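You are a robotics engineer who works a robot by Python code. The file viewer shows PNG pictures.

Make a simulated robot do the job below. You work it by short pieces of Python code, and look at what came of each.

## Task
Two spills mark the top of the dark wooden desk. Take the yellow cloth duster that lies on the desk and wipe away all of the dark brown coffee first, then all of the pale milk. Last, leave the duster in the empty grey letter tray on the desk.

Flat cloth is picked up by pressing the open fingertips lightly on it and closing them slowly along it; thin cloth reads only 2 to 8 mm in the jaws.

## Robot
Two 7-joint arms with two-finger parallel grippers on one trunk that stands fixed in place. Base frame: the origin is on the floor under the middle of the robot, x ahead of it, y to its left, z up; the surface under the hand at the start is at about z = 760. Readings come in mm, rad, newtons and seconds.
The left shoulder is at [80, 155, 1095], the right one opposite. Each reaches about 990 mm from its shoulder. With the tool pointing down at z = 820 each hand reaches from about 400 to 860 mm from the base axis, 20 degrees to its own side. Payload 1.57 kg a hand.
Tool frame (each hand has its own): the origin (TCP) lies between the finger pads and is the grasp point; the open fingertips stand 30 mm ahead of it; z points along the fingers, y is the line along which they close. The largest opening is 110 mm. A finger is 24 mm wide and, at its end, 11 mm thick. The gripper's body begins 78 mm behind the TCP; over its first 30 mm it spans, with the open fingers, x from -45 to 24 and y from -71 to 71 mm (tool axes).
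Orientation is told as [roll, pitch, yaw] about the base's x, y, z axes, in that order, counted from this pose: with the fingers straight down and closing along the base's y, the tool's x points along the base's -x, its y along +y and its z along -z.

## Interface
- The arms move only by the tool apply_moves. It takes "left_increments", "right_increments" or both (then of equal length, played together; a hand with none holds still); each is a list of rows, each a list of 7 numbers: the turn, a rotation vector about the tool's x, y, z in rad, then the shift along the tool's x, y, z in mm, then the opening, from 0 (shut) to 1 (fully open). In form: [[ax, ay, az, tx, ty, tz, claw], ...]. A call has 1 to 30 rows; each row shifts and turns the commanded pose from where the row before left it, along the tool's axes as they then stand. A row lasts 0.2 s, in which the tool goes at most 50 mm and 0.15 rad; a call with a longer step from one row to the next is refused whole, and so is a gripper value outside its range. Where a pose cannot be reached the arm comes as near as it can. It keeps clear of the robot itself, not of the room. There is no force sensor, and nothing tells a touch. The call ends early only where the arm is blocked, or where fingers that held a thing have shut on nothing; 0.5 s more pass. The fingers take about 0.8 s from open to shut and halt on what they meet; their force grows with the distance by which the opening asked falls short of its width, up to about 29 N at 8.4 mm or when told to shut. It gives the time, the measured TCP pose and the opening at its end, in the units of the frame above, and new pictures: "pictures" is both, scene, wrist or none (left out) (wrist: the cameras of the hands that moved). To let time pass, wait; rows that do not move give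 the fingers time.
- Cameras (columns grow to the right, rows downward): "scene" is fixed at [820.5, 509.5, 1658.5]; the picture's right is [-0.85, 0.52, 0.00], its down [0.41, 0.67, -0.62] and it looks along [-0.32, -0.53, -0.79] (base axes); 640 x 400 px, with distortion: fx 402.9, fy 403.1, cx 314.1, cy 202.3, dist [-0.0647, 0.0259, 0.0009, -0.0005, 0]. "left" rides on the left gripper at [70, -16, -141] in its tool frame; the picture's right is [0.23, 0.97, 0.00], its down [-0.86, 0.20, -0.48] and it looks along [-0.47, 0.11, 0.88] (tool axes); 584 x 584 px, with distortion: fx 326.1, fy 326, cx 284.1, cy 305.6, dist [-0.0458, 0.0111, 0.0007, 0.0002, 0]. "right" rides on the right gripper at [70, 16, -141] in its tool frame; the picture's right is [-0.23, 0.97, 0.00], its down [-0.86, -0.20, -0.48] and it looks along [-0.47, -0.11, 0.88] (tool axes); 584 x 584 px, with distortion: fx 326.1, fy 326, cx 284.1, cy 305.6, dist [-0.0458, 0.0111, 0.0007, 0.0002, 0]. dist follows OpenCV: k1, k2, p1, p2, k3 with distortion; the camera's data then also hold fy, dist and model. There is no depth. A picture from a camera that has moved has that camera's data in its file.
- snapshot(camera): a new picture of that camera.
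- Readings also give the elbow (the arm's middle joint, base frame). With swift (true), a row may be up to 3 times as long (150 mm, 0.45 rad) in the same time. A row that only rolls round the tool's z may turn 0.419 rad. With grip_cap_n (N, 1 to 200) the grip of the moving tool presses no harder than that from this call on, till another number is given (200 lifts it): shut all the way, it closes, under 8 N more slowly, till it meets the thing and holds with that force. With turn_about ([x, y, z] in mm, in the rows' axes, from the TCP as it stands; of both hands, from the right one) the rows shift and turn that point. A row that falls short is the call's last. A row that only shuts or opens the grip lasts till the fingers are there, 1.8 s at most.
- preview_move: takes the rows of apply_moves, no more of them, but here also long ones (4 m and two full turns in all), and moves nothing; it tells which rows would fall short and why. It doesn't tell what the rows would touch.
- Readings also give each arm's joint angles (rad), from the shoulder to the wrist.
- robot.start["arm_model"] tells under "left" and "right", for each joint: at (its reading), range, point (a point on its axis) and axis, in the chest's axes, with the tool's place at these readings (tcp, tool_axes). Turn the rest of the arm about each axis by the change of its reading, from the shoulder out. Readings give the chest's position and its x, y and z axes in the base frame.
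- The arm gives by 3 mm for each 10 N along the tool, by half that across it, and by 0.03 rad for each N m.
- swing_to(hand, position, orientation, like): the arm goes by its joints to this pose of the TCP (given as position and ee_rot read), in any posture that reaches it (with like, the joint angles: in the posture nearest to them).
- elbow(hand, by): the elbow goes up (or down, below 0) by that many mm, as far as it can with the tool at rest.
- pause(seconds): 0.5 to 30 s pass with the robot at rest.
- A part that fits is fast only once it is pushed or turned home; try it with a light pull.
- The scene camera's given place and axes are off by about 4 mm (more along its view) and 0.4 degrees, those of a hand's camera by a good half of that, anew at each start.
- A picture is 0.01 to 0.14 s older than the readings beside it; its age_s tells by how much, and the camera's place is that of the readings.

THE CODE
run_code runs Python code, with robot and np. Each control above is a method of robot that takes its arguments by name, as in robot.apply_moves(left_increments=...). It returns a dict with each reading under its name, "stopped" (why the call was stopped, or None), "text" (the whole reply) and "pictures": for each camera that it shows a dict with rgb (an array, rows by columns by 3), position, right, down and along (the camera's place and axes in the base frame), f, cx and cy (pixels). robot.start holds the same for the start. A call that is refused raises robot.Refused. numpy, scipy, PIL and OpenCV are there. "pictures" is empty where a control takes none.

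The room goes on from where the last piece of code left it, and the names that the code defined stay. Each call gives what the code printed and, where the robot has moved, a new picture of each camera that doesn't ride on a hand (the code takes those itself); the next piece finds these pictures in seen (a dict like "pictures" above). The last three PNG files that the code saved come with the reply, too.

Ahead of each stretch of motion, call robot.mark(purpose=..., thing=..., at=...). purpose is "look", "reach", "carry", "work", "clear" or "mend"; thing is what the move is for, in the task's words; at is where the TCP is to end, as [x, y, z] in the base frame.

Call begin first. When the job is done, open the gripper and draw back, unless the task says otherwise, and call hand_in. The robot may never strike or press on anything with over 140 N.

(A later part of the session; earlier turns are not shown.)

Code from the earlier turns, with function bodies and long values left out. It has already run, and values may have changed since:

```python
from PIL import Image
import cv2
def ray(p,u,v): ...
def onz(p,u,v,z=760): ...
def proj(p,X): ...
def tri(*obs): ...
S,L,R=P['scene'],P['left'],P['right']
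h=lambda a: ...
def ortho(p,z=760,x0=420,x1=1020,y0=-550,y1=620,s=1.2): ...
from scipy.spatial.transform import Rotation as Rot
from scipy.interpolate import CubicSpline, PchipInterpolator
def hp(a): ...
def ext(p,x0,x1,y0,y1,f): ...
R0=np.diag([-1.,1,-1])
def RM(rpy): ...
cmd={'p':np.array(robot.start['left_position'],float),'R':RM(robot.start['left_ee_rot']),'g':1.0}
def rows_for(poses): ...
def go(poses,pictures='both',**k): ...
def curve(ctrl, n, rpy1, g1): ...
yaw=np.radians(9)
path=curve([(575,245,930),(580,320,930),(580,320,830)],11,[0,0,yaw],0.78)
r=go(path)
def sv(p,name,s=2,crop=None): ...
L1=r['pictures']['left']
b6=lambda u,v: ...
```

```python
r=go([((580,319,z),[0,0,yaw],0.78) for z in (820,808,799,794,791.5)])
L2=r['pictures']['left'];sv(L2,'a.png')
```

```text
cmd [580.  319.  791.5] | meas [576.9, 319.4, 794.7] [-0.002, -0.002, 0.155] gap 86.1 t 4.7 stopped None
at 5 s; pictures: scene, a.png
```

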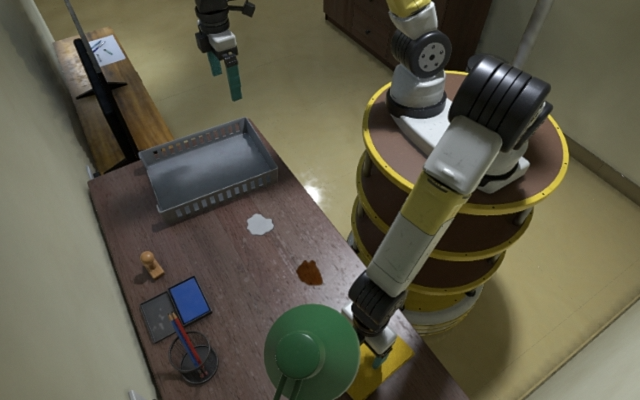

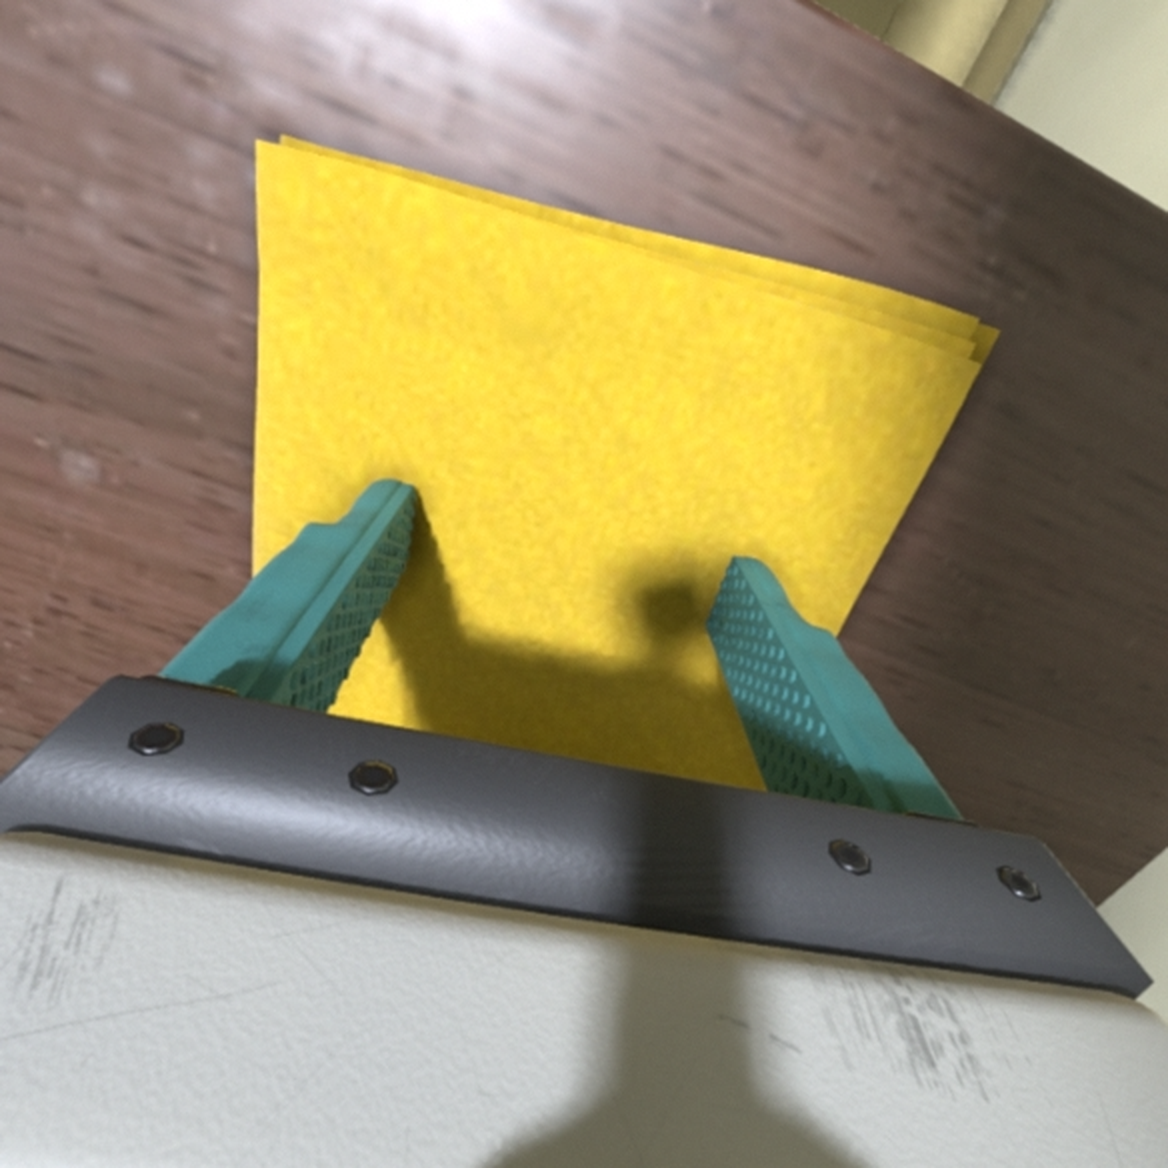

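```python
gs=list(np.linspace(0.78,0,14)[1:])+[0]
r=go([((580,319,791.5+min(i,4)*0.125),[0,0,yaw],g) for i,g in enumerate(gs)])
L3=r['pictures']['left'];sv(L3,'a.png');sv(r['pictures']['scene'],'b.png',6,(290,270,460,400))
```

```text
cmd [580. 319. 792.] | meas [579.7, 319.0, 794.2] [0.0, -0.003, 0.159] gap 7.5 t 9.7 stopped None
at 10 s; pictures: scene, a.png, b.png
```

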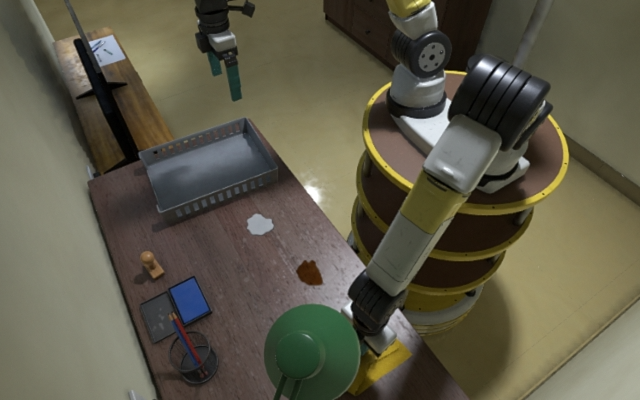

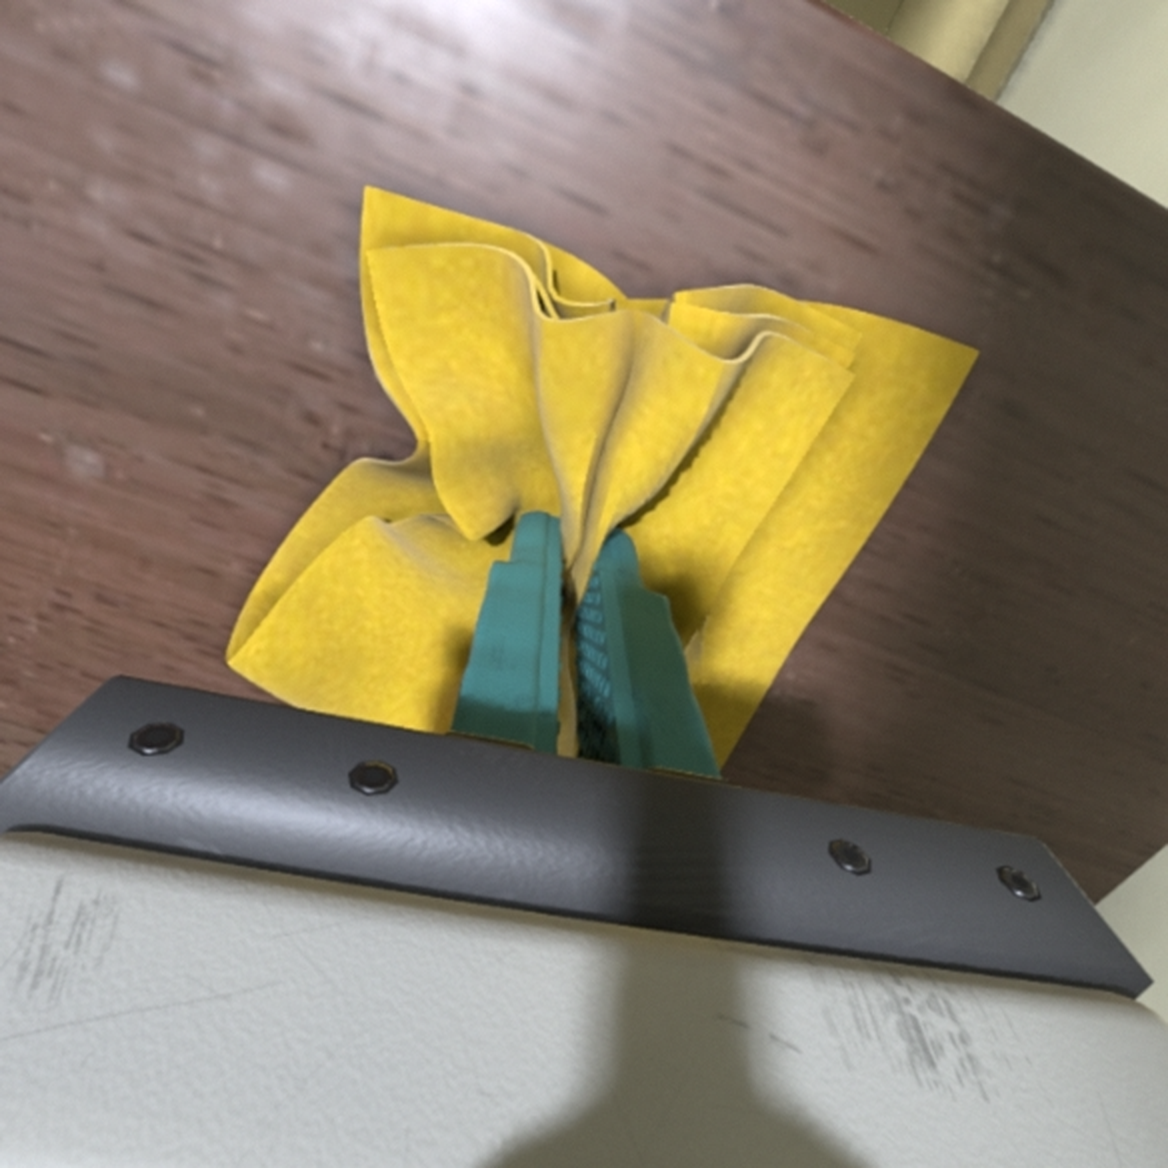

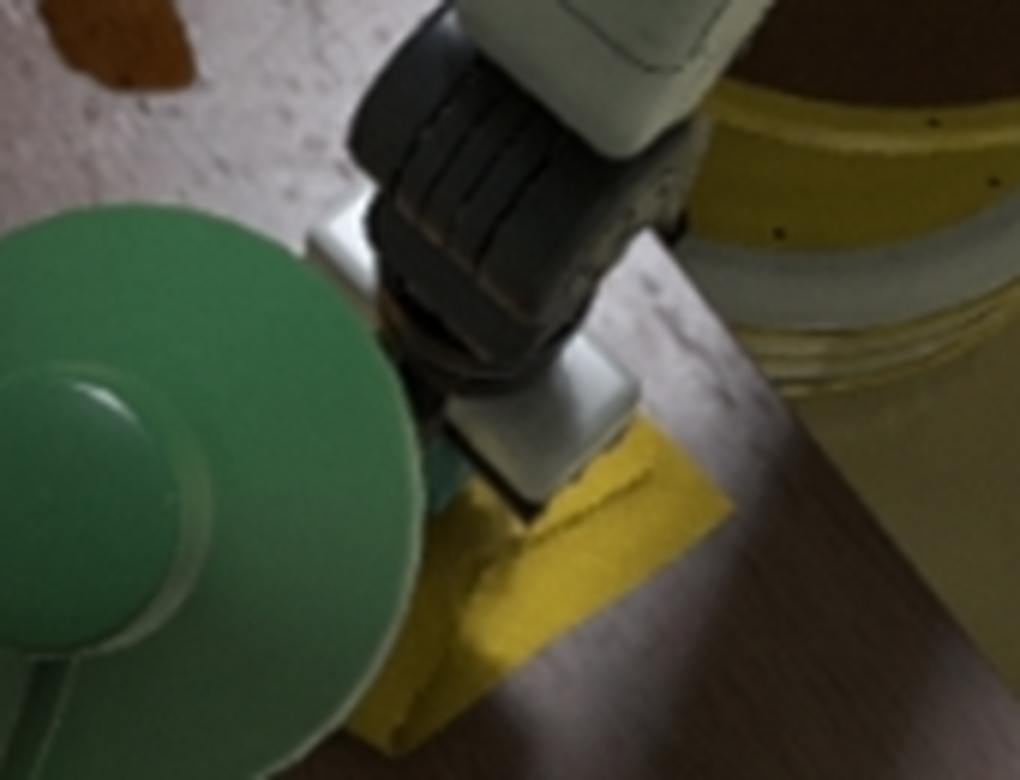

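```python
robot.mark(purpose='carry',thing='yellow cloth duster',at=[582,170,792.5])
r=go(curve([(580,312,818),(582,215,818),(582,170,792.5)],9,[0,0,0.05],0))
L4=r['pictures']['left'];sv(L4,'a.png');sv(r['pictures']['scene'],'b.png',5,(220,190,440,390))
R4=robot.snapshot(camera='right')['pictures']['right'];sv(R4,'c.png',5,(384,50,584,250))
```

```text
cmd [582.  170.  792.5] | meas [580.9, 171.8, 797.0] [0.006, -0.002, 0.054] gap 7.4 t 12.0 stopped None
at 12 s; pictures: scene, a.png, b.png, c.png
```

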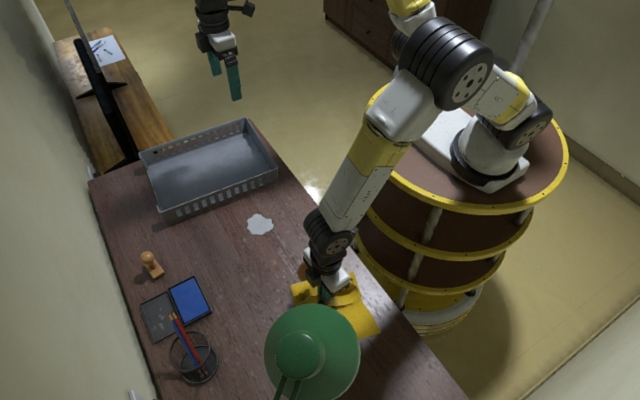

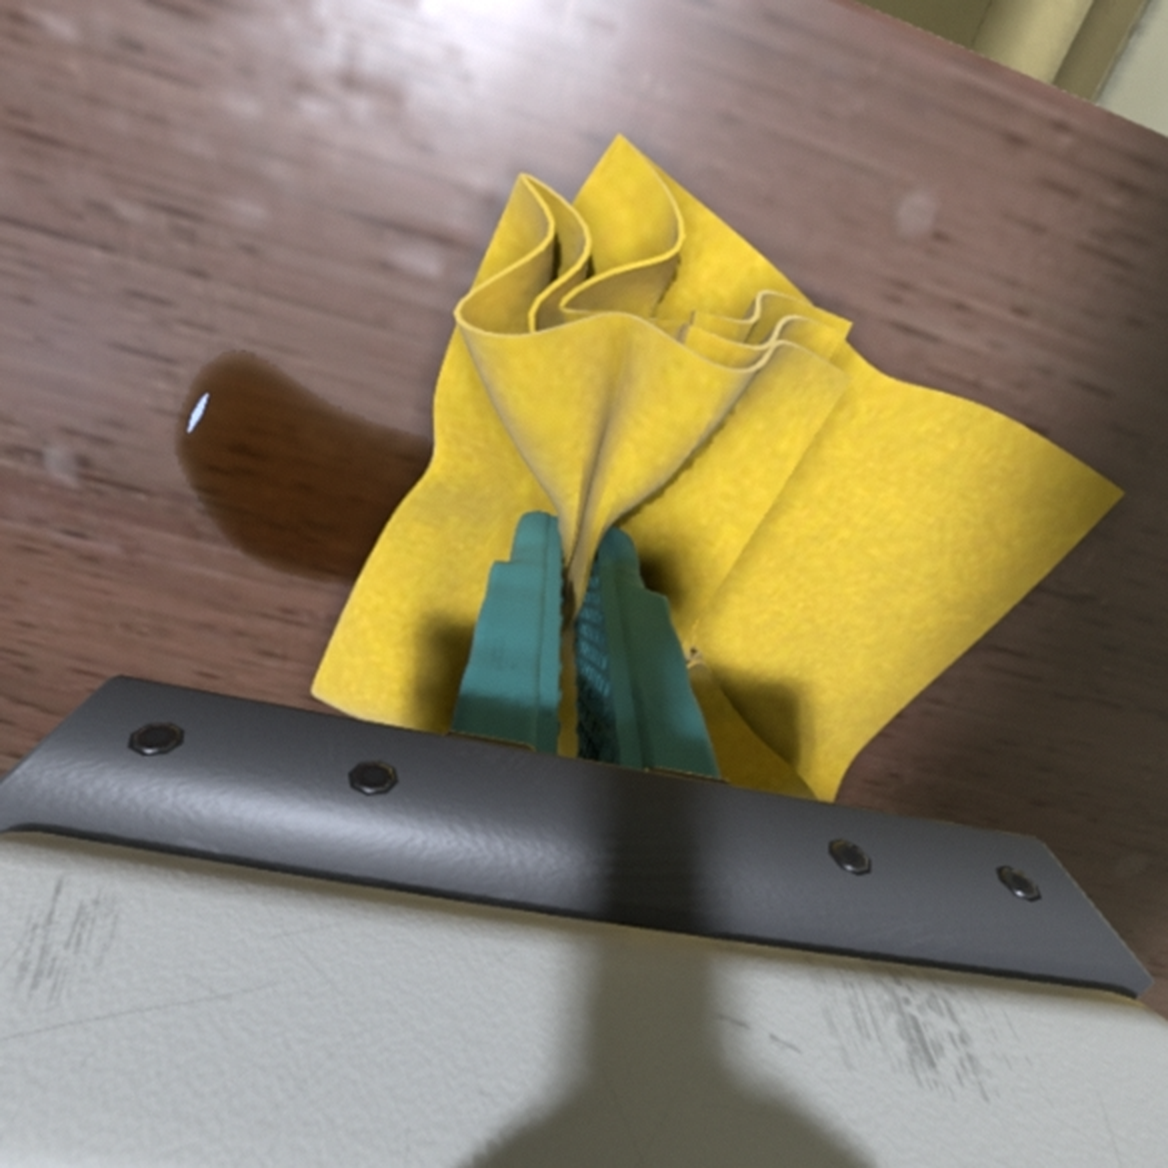

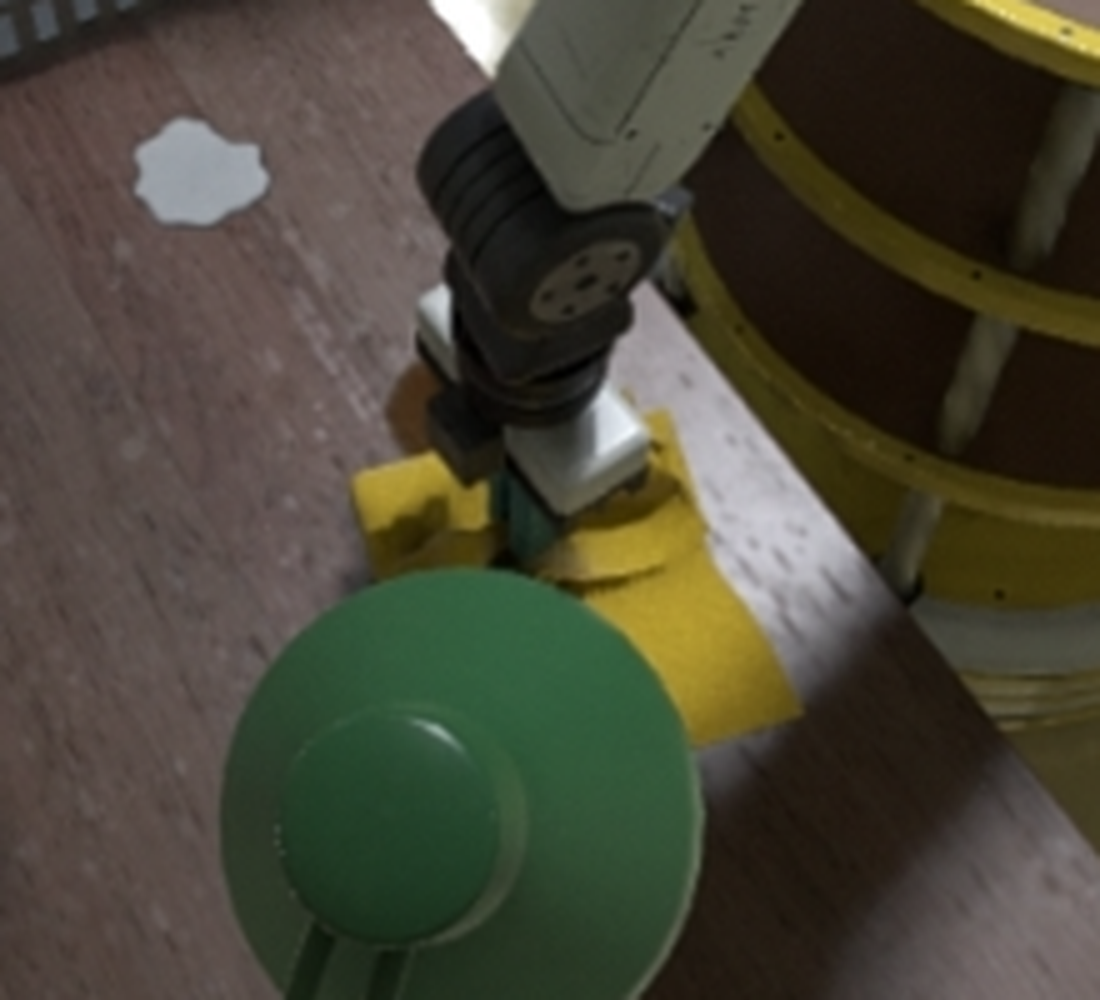

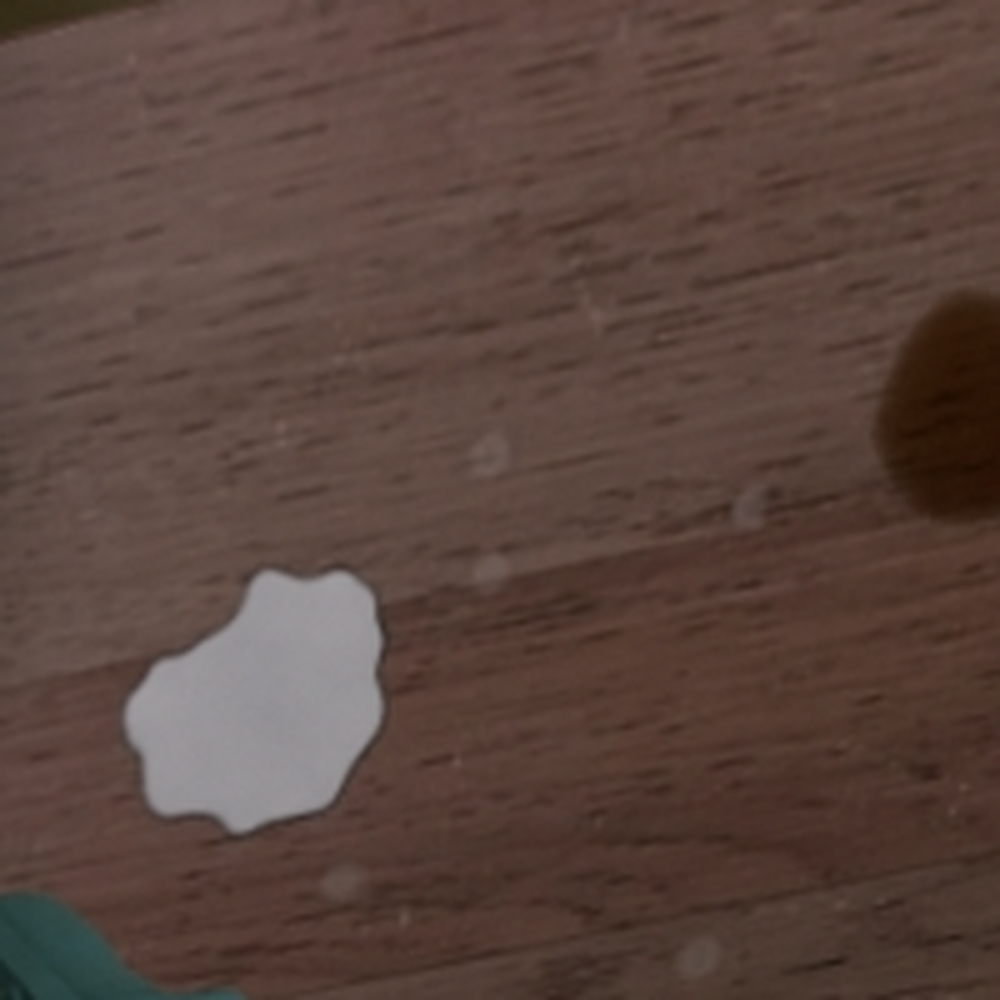

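```python
print([onz(L4,h(u),h(v)).round() for u,v in [(177,440),(235,350),(330,580),(313,692),(1124,492),(620,135)]])
def wipe(pts,z,rpy,speed=60):
    Q=np.array([cmd['p'][:2]]+list(pts),float)
    d=np.r_[0,np.cumsum(np.linalg.norm(np.diff(Q,axis=0),axis=1))]
    B=PchipInterpolator(d,Q)(np.linspace(0,d[-1],600))
    s=np.r_[0,np.cumsum(np.linalg.norm(np.diff(B,axis=0),axis=1))]
    n=int(np.ceil(s[-1]/(speed*0.2)))+1
    w=np.ones(n);w[0]=w[-1]=0.5;e=np.cumsum(w)/w.sum()*s[-1]
    return [((np.interp(t,s,B[:,0]),np.interp(t,s,B[:,1]),z),rpy,0) for t in e]
def look(r):
    sv(r['pictures']['left'],'a.png');sv(r['pictures']['scene'],'b.png',5,(190,160,410,360))
    q=robot.snapshot(camera='right')['pictures']['right'];sv(q,'c.png',4,(344,50,584,290));return r['pictures']['left'],r['pictures']['scene'],q
robot.mark(purpose='work',thing='dark brown coffee',at=[580,50,794])
r=go(wipe([(580,50)],794,[0,0,0.05],55))
L5,S5,R5=look(r)
```

```text
[array([580.,  60., 760.]), array([553.,  75., 760.]), array([611., 106., 760.]), array([655., 105., 760.]), array([520., 320., 760.]), array([483., 155., 760.])]
cmd [580.  50. 794.] | meas [578.4, 49.8, 796.7] [0.005, 0.0, 0.053] gap 7.4 t 14.7 stopped None
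at 15 s; pictures: scene, a.png, b.png, c.png
```

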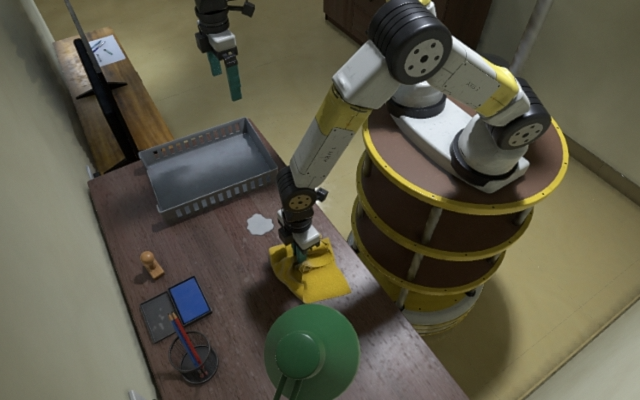

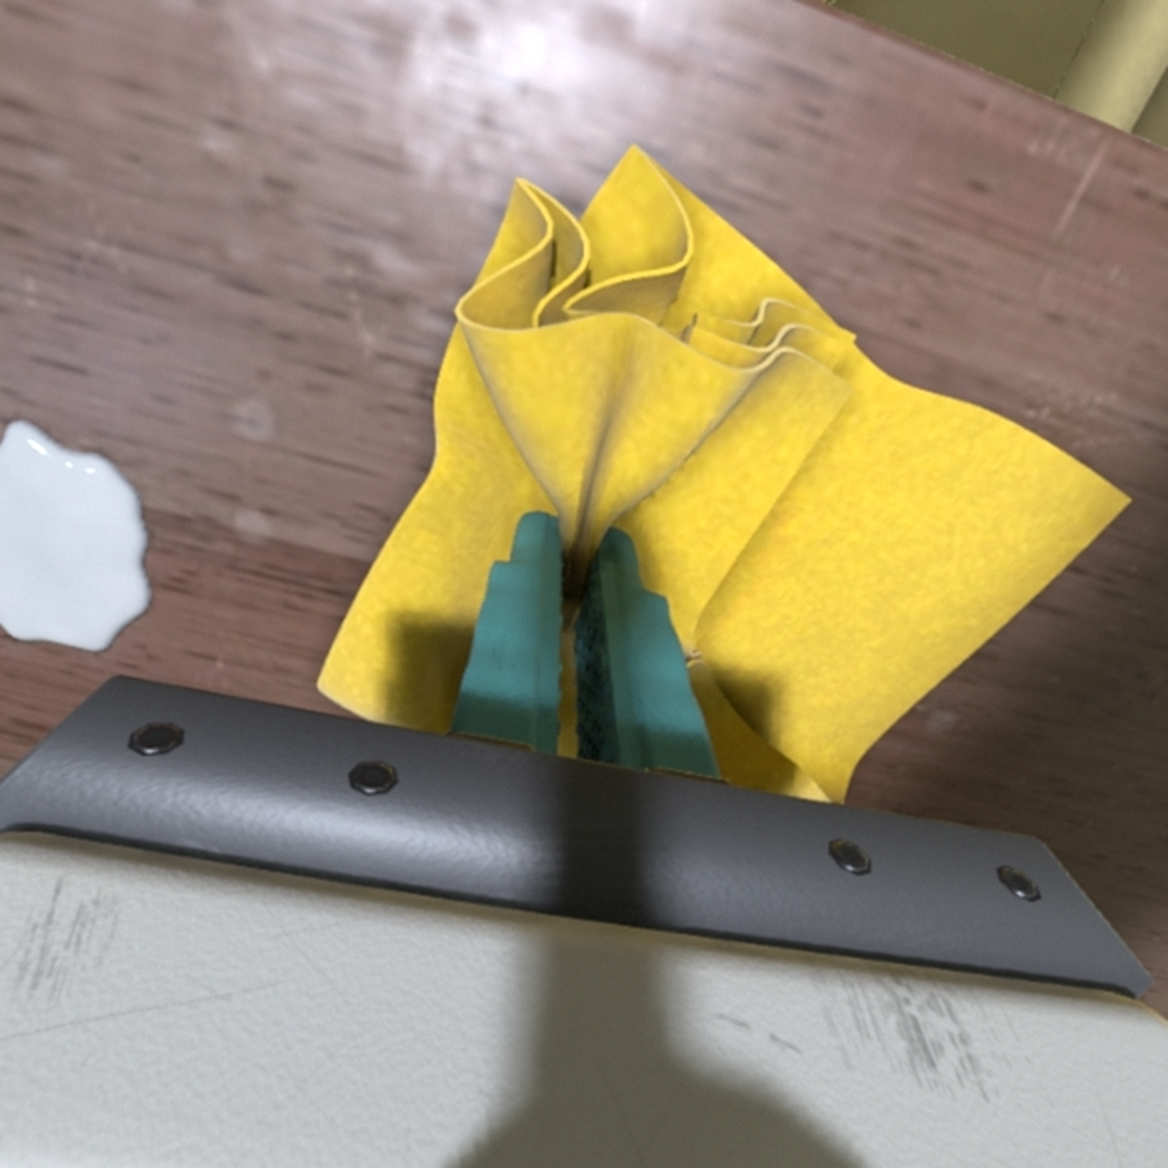

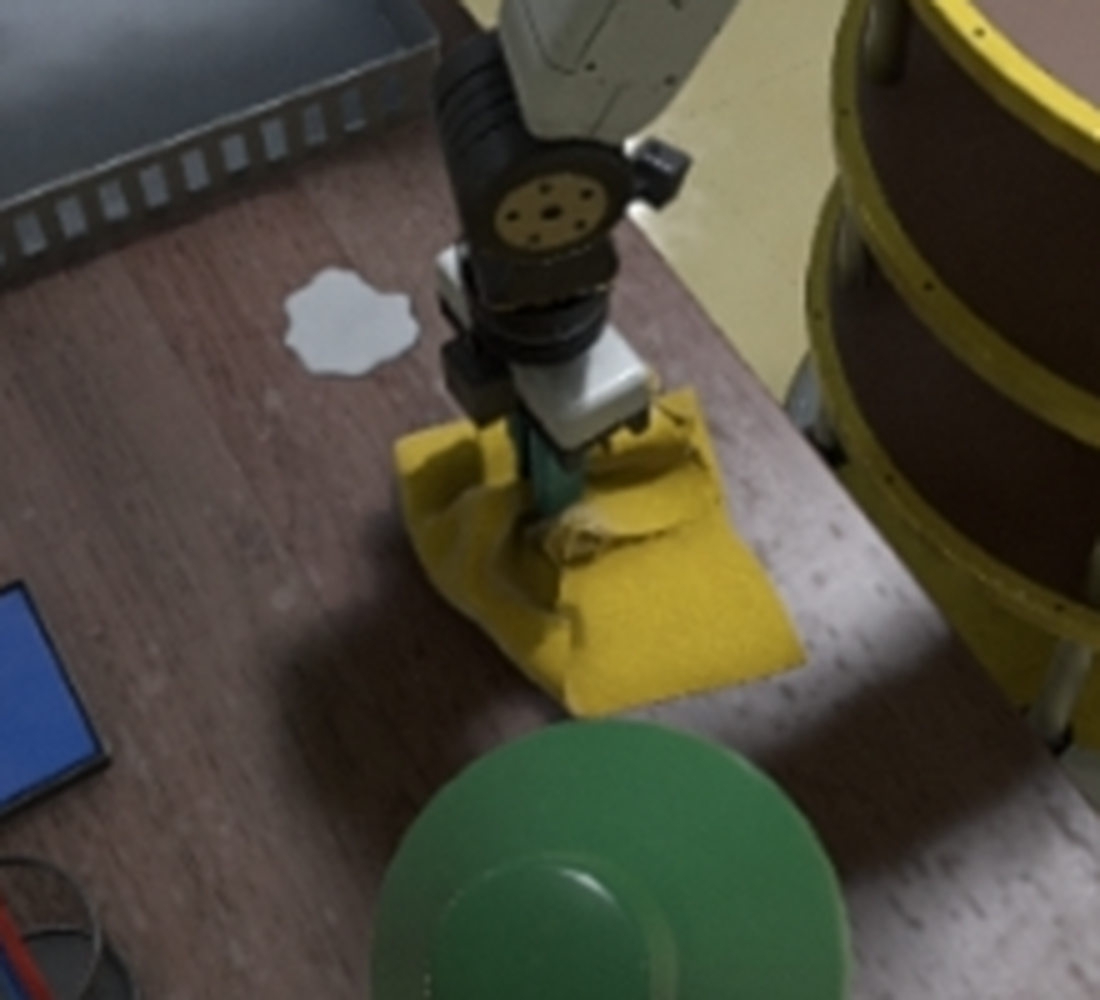

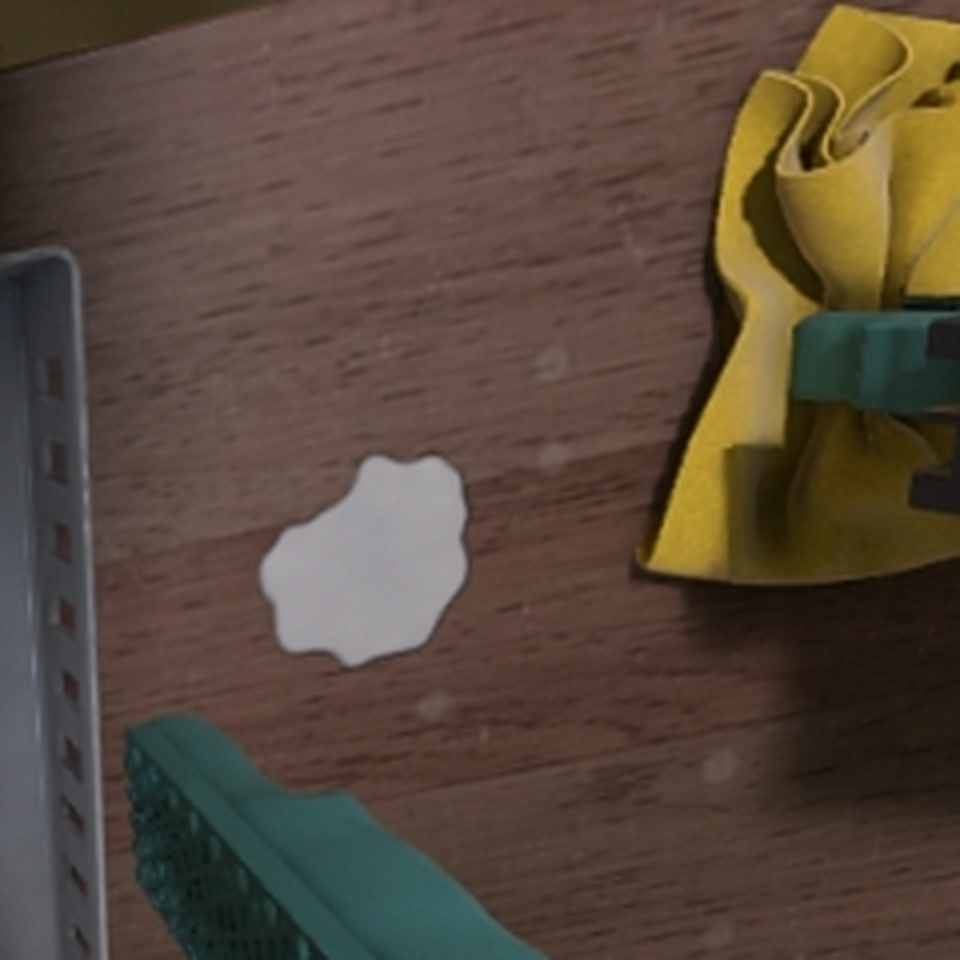

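```python
robot.mark(purpose='work',thing='dark brown coffee',at=[582,190,794])
pp=wipe([(594,46),(602,62),(602,120),(582,138),(562,120),(560,55),(570,42),(581,55),(582,190)],794,[0,0,0.05],72)
print(len(pp))
r=go(pp)
L6,S6,R6=look(r)
```

```text
28
cmd [582. 190. 794.] | meas [581.3, 189.4, 796.0] [-0.002, 0.001, 0.054] gap 7.5 t 20.7 stopped None
at 21 s; pictures: scene, a.png, b.png, c.png
```

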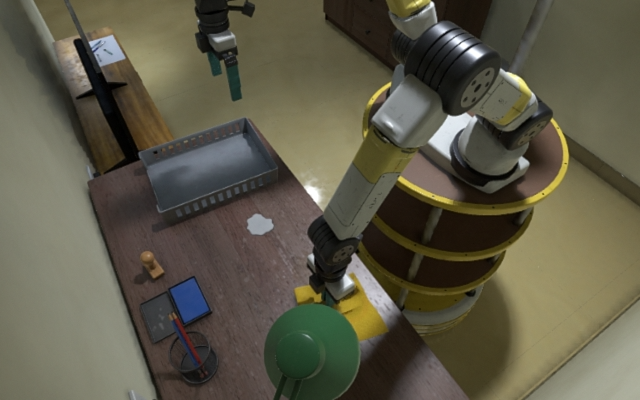

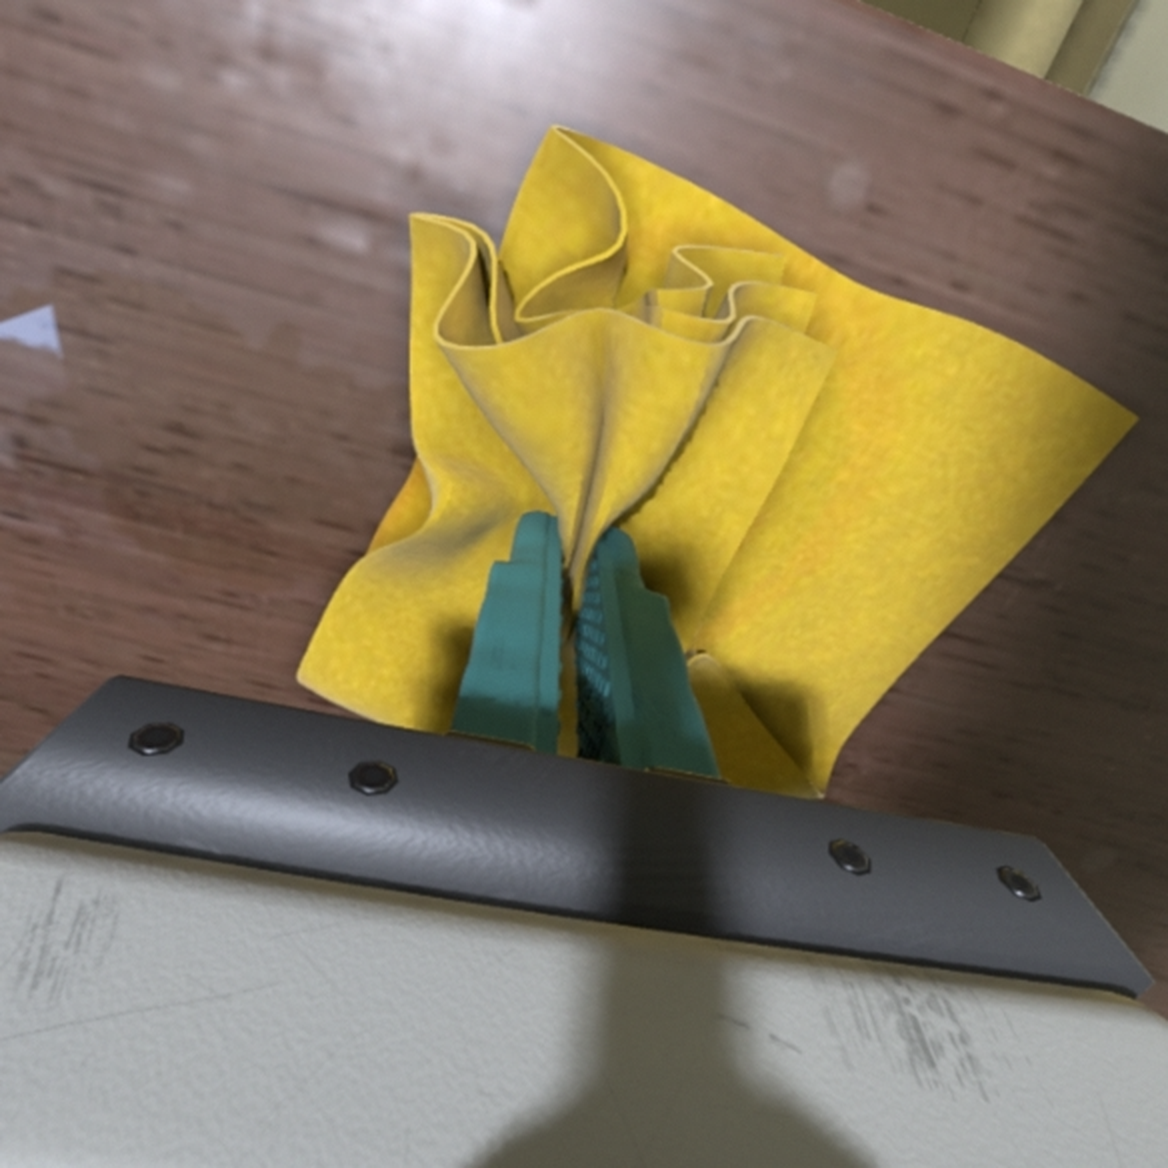

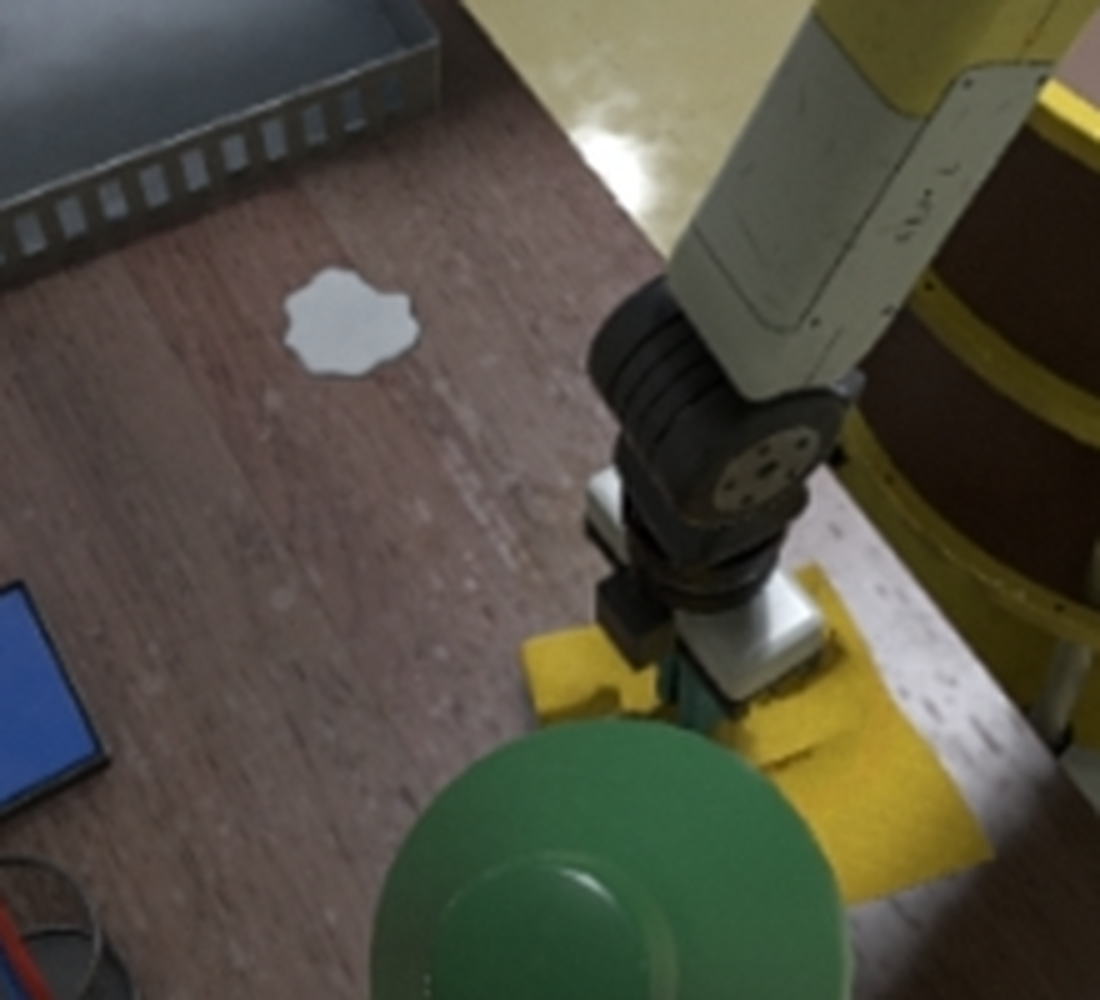

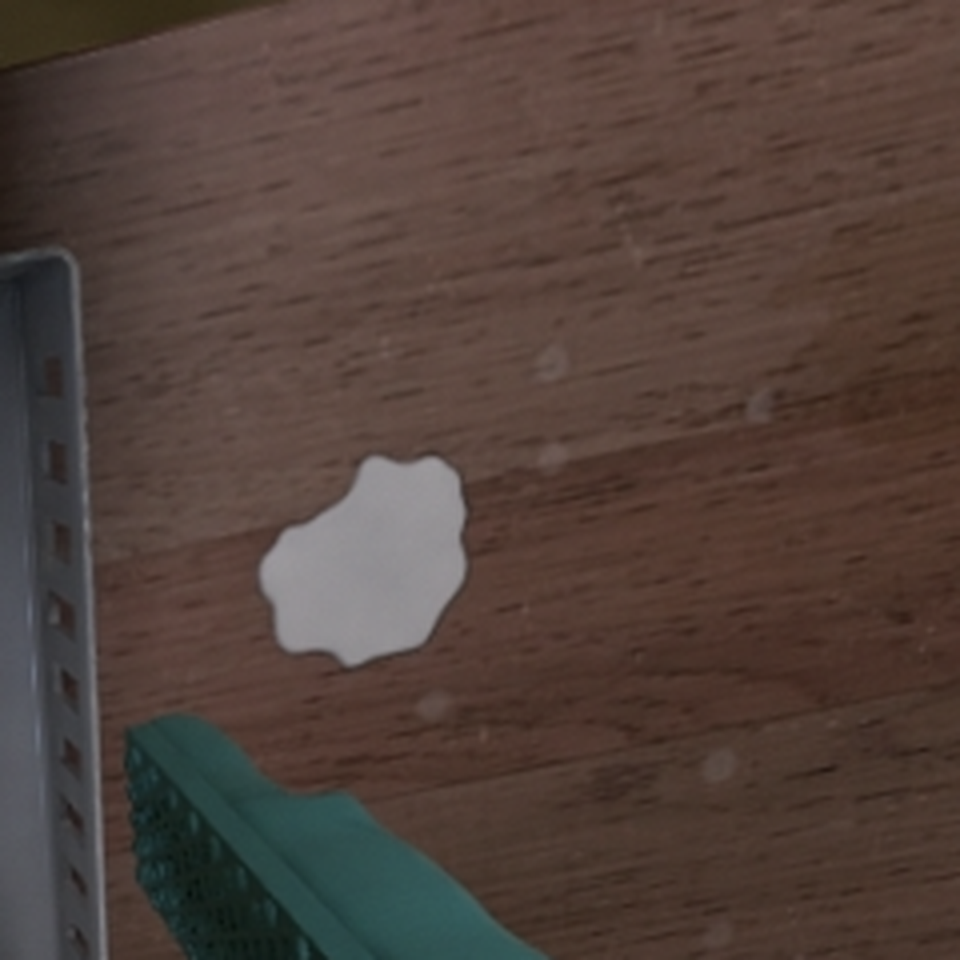

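```python
def chroma(a,sg=2):
    a=cv2.GaussianBlur(a.astype(np.float32),(0,0),sg)+1
    return np.log(a[...,2]/(0.5*(a[...,0]+a[...,1])))
BOX=(460,740,-200,260)
def grid(im,box,s):
    x0,x1,y0,y1=box
    for x in range(int(np.ceil(x0/50))*50,x1,50):
        v=int((x1-x)*s);cv2.line(im,(0,v),(12,v),(255,255,255),1);cv2.putText(im,str(x),(14,v+4),0,0.4,(255,255,255),1)
        for y in range(int(np.ceil(y0/50))*50,y1,50): cv2.circle(im,(int((y1-y)*s),v),1,(0,255,0),-1)
    for y in range(int(np.ceil(y0/50))*50,y1,50):
        u=int((y1-y)*s);cv2.putText(im,str(y),(u-12,12),0,0.4,(255,255,255),1)
    return im
def dmap(p,p0,box=BOX,s=2,gain=600):
    a=ortho(p,760,*box,s);b=ortho(p0,760,*box,s)
    d=chroma(a,3)-chroma(b,3);ok=(a.sum(2)>0)&(b.sum(2)>0)&(chroma(a)>-0.7)&(chroma(b)>-0.7);d-=np.median(d[ok])
    g=np.clip(128+d*gain,0,255).astype(np.uint8)
    return np.vstack([grid(np.clip(a*1.4,0,255).astype(np.uint8),box,s),grid(np.dstack([g]*3).copy(),box,s)])
sv(dmap(L6,L),'a.png',1);sv(dmap(S6,S),'b.png',1);sv(dmap(R6,R),'c.png',1)
```

```text
at 21 s; pictures: a.png, b.png, c.png
```

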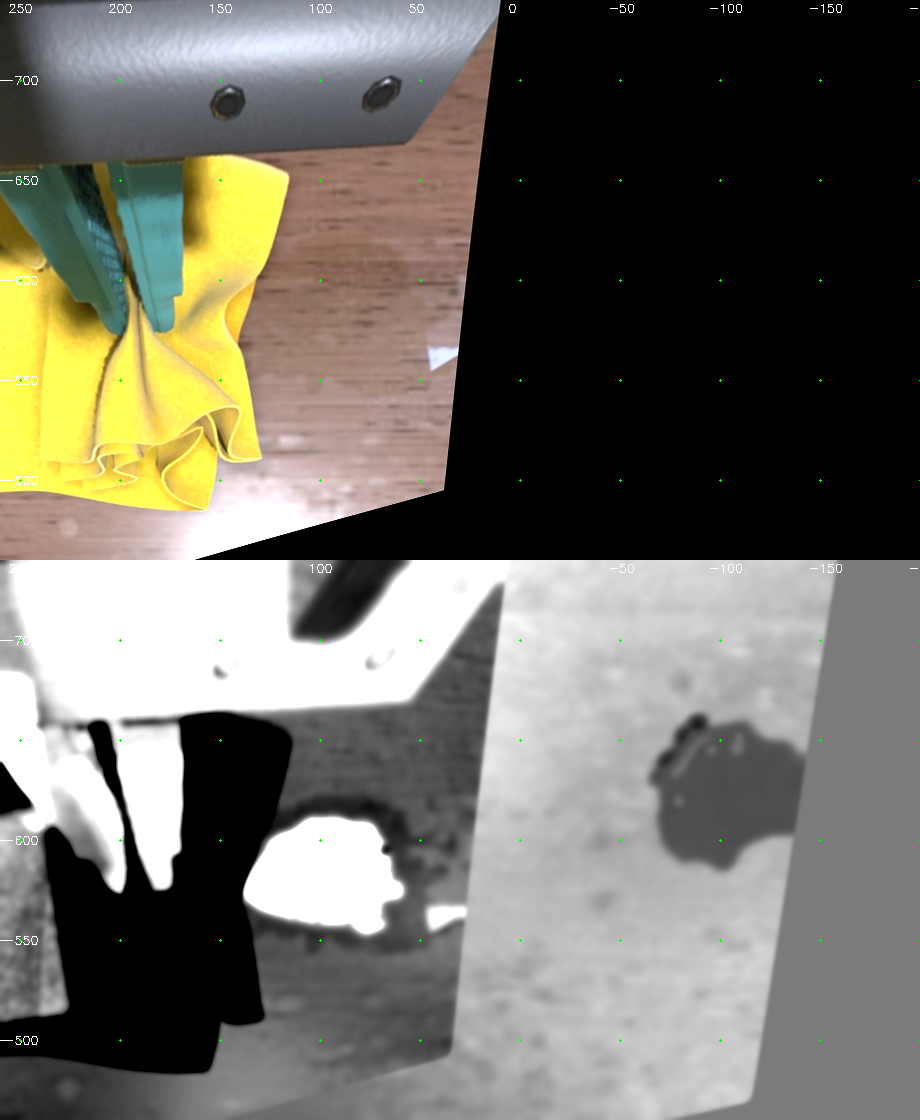

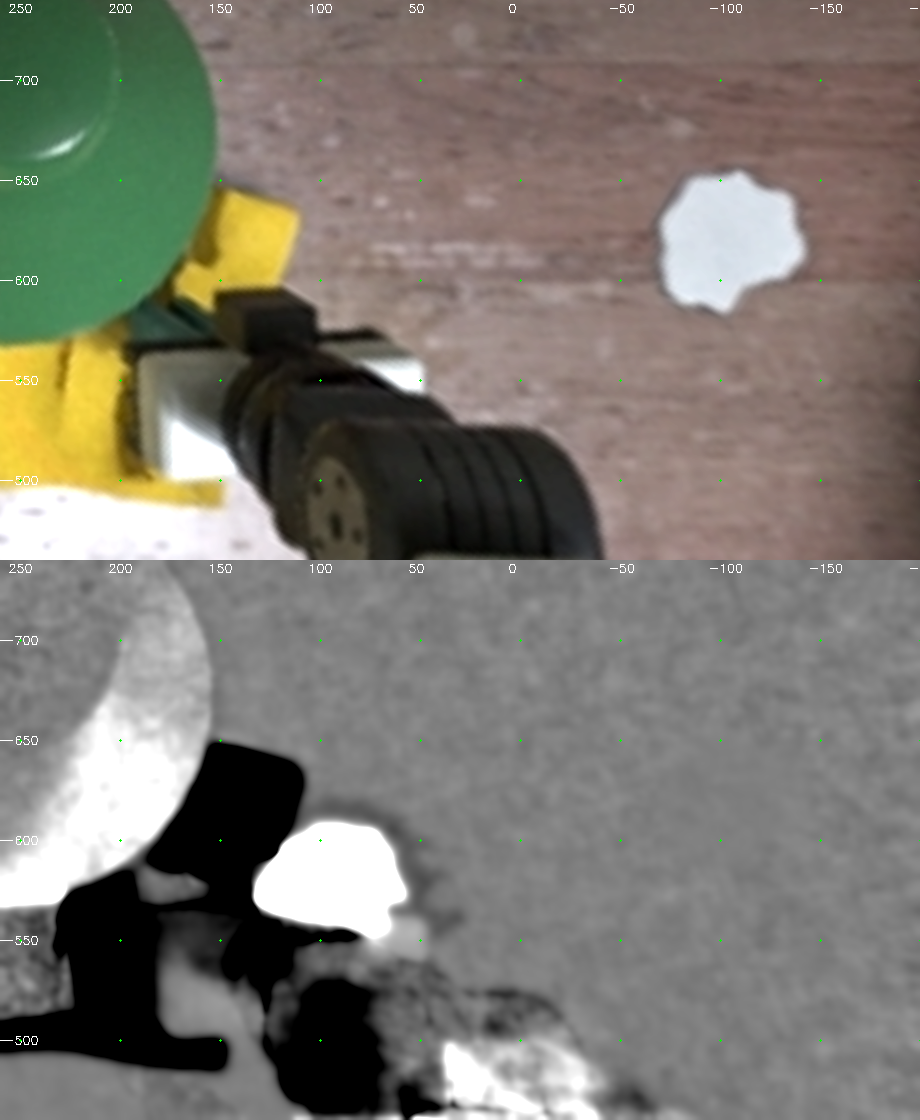

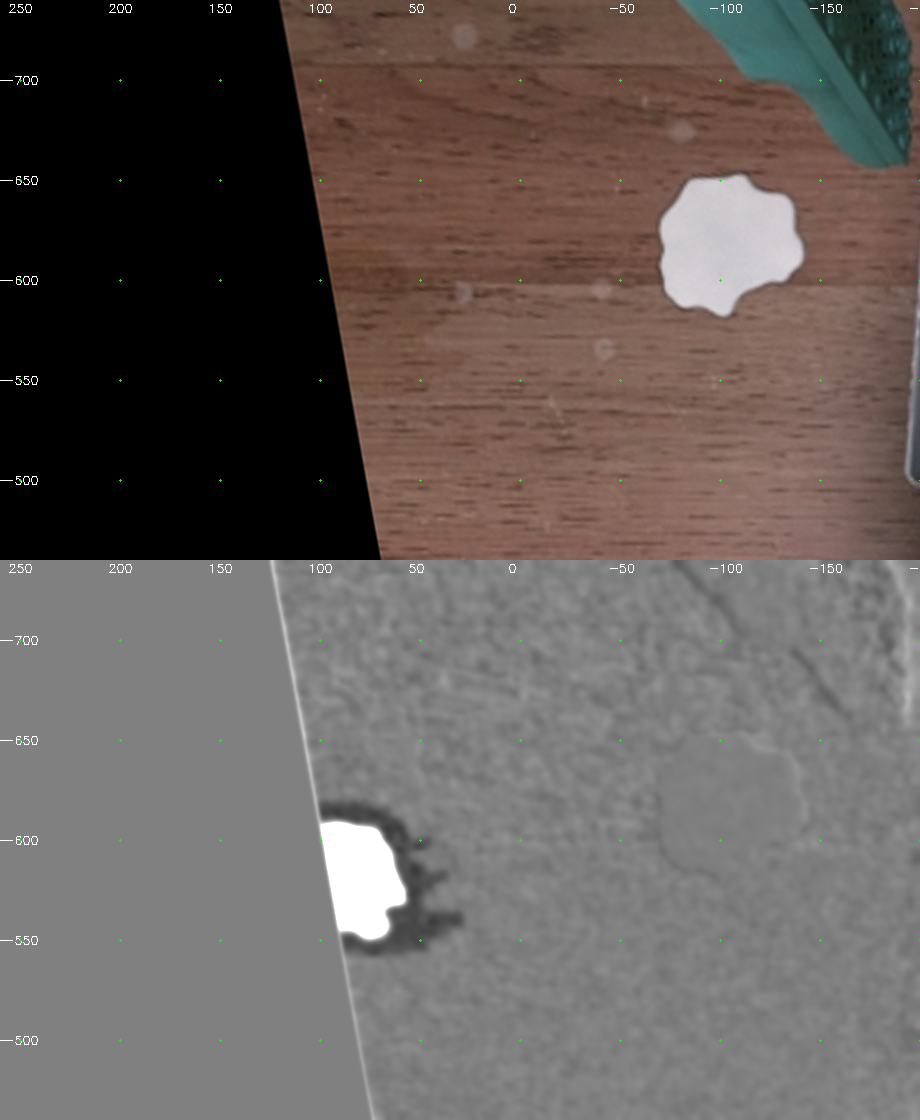

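```python
robot.mark(purpose='work',thing='dark brown coffee',at=[556,200,793])
r=go(wipe([(606,150),(609,55),(598,38),(587,55),(586,135),(575,148)],793,[0,0,0.05],70),pictures=None)
if not r['stopped']:
    r=go(wipe([(565,135),(565,40),(556,28),(548,42),(549,140),(556,200)],793,[0,0,0.05],70))
    L7,S7,R7=look(r)
    sv(dmap(S7,S),'b.png',1);sv(dmap(R7,R),'c.png',1)
```

```text
cmd [575. 148. 793.] | meas [574.4, 146.9, 796.4] [0.0, -0.002, 0.053] gap 7.5 t 25.5 stopped None
cmd [556. 200. 793.] | meas [554.3, 200.1, 796.7] [-0.001, -0.001, 0.052] gap 7.5 t 30.5 stopped None
at 30 s; pictures: scene, a.png, b.png, c.png
```

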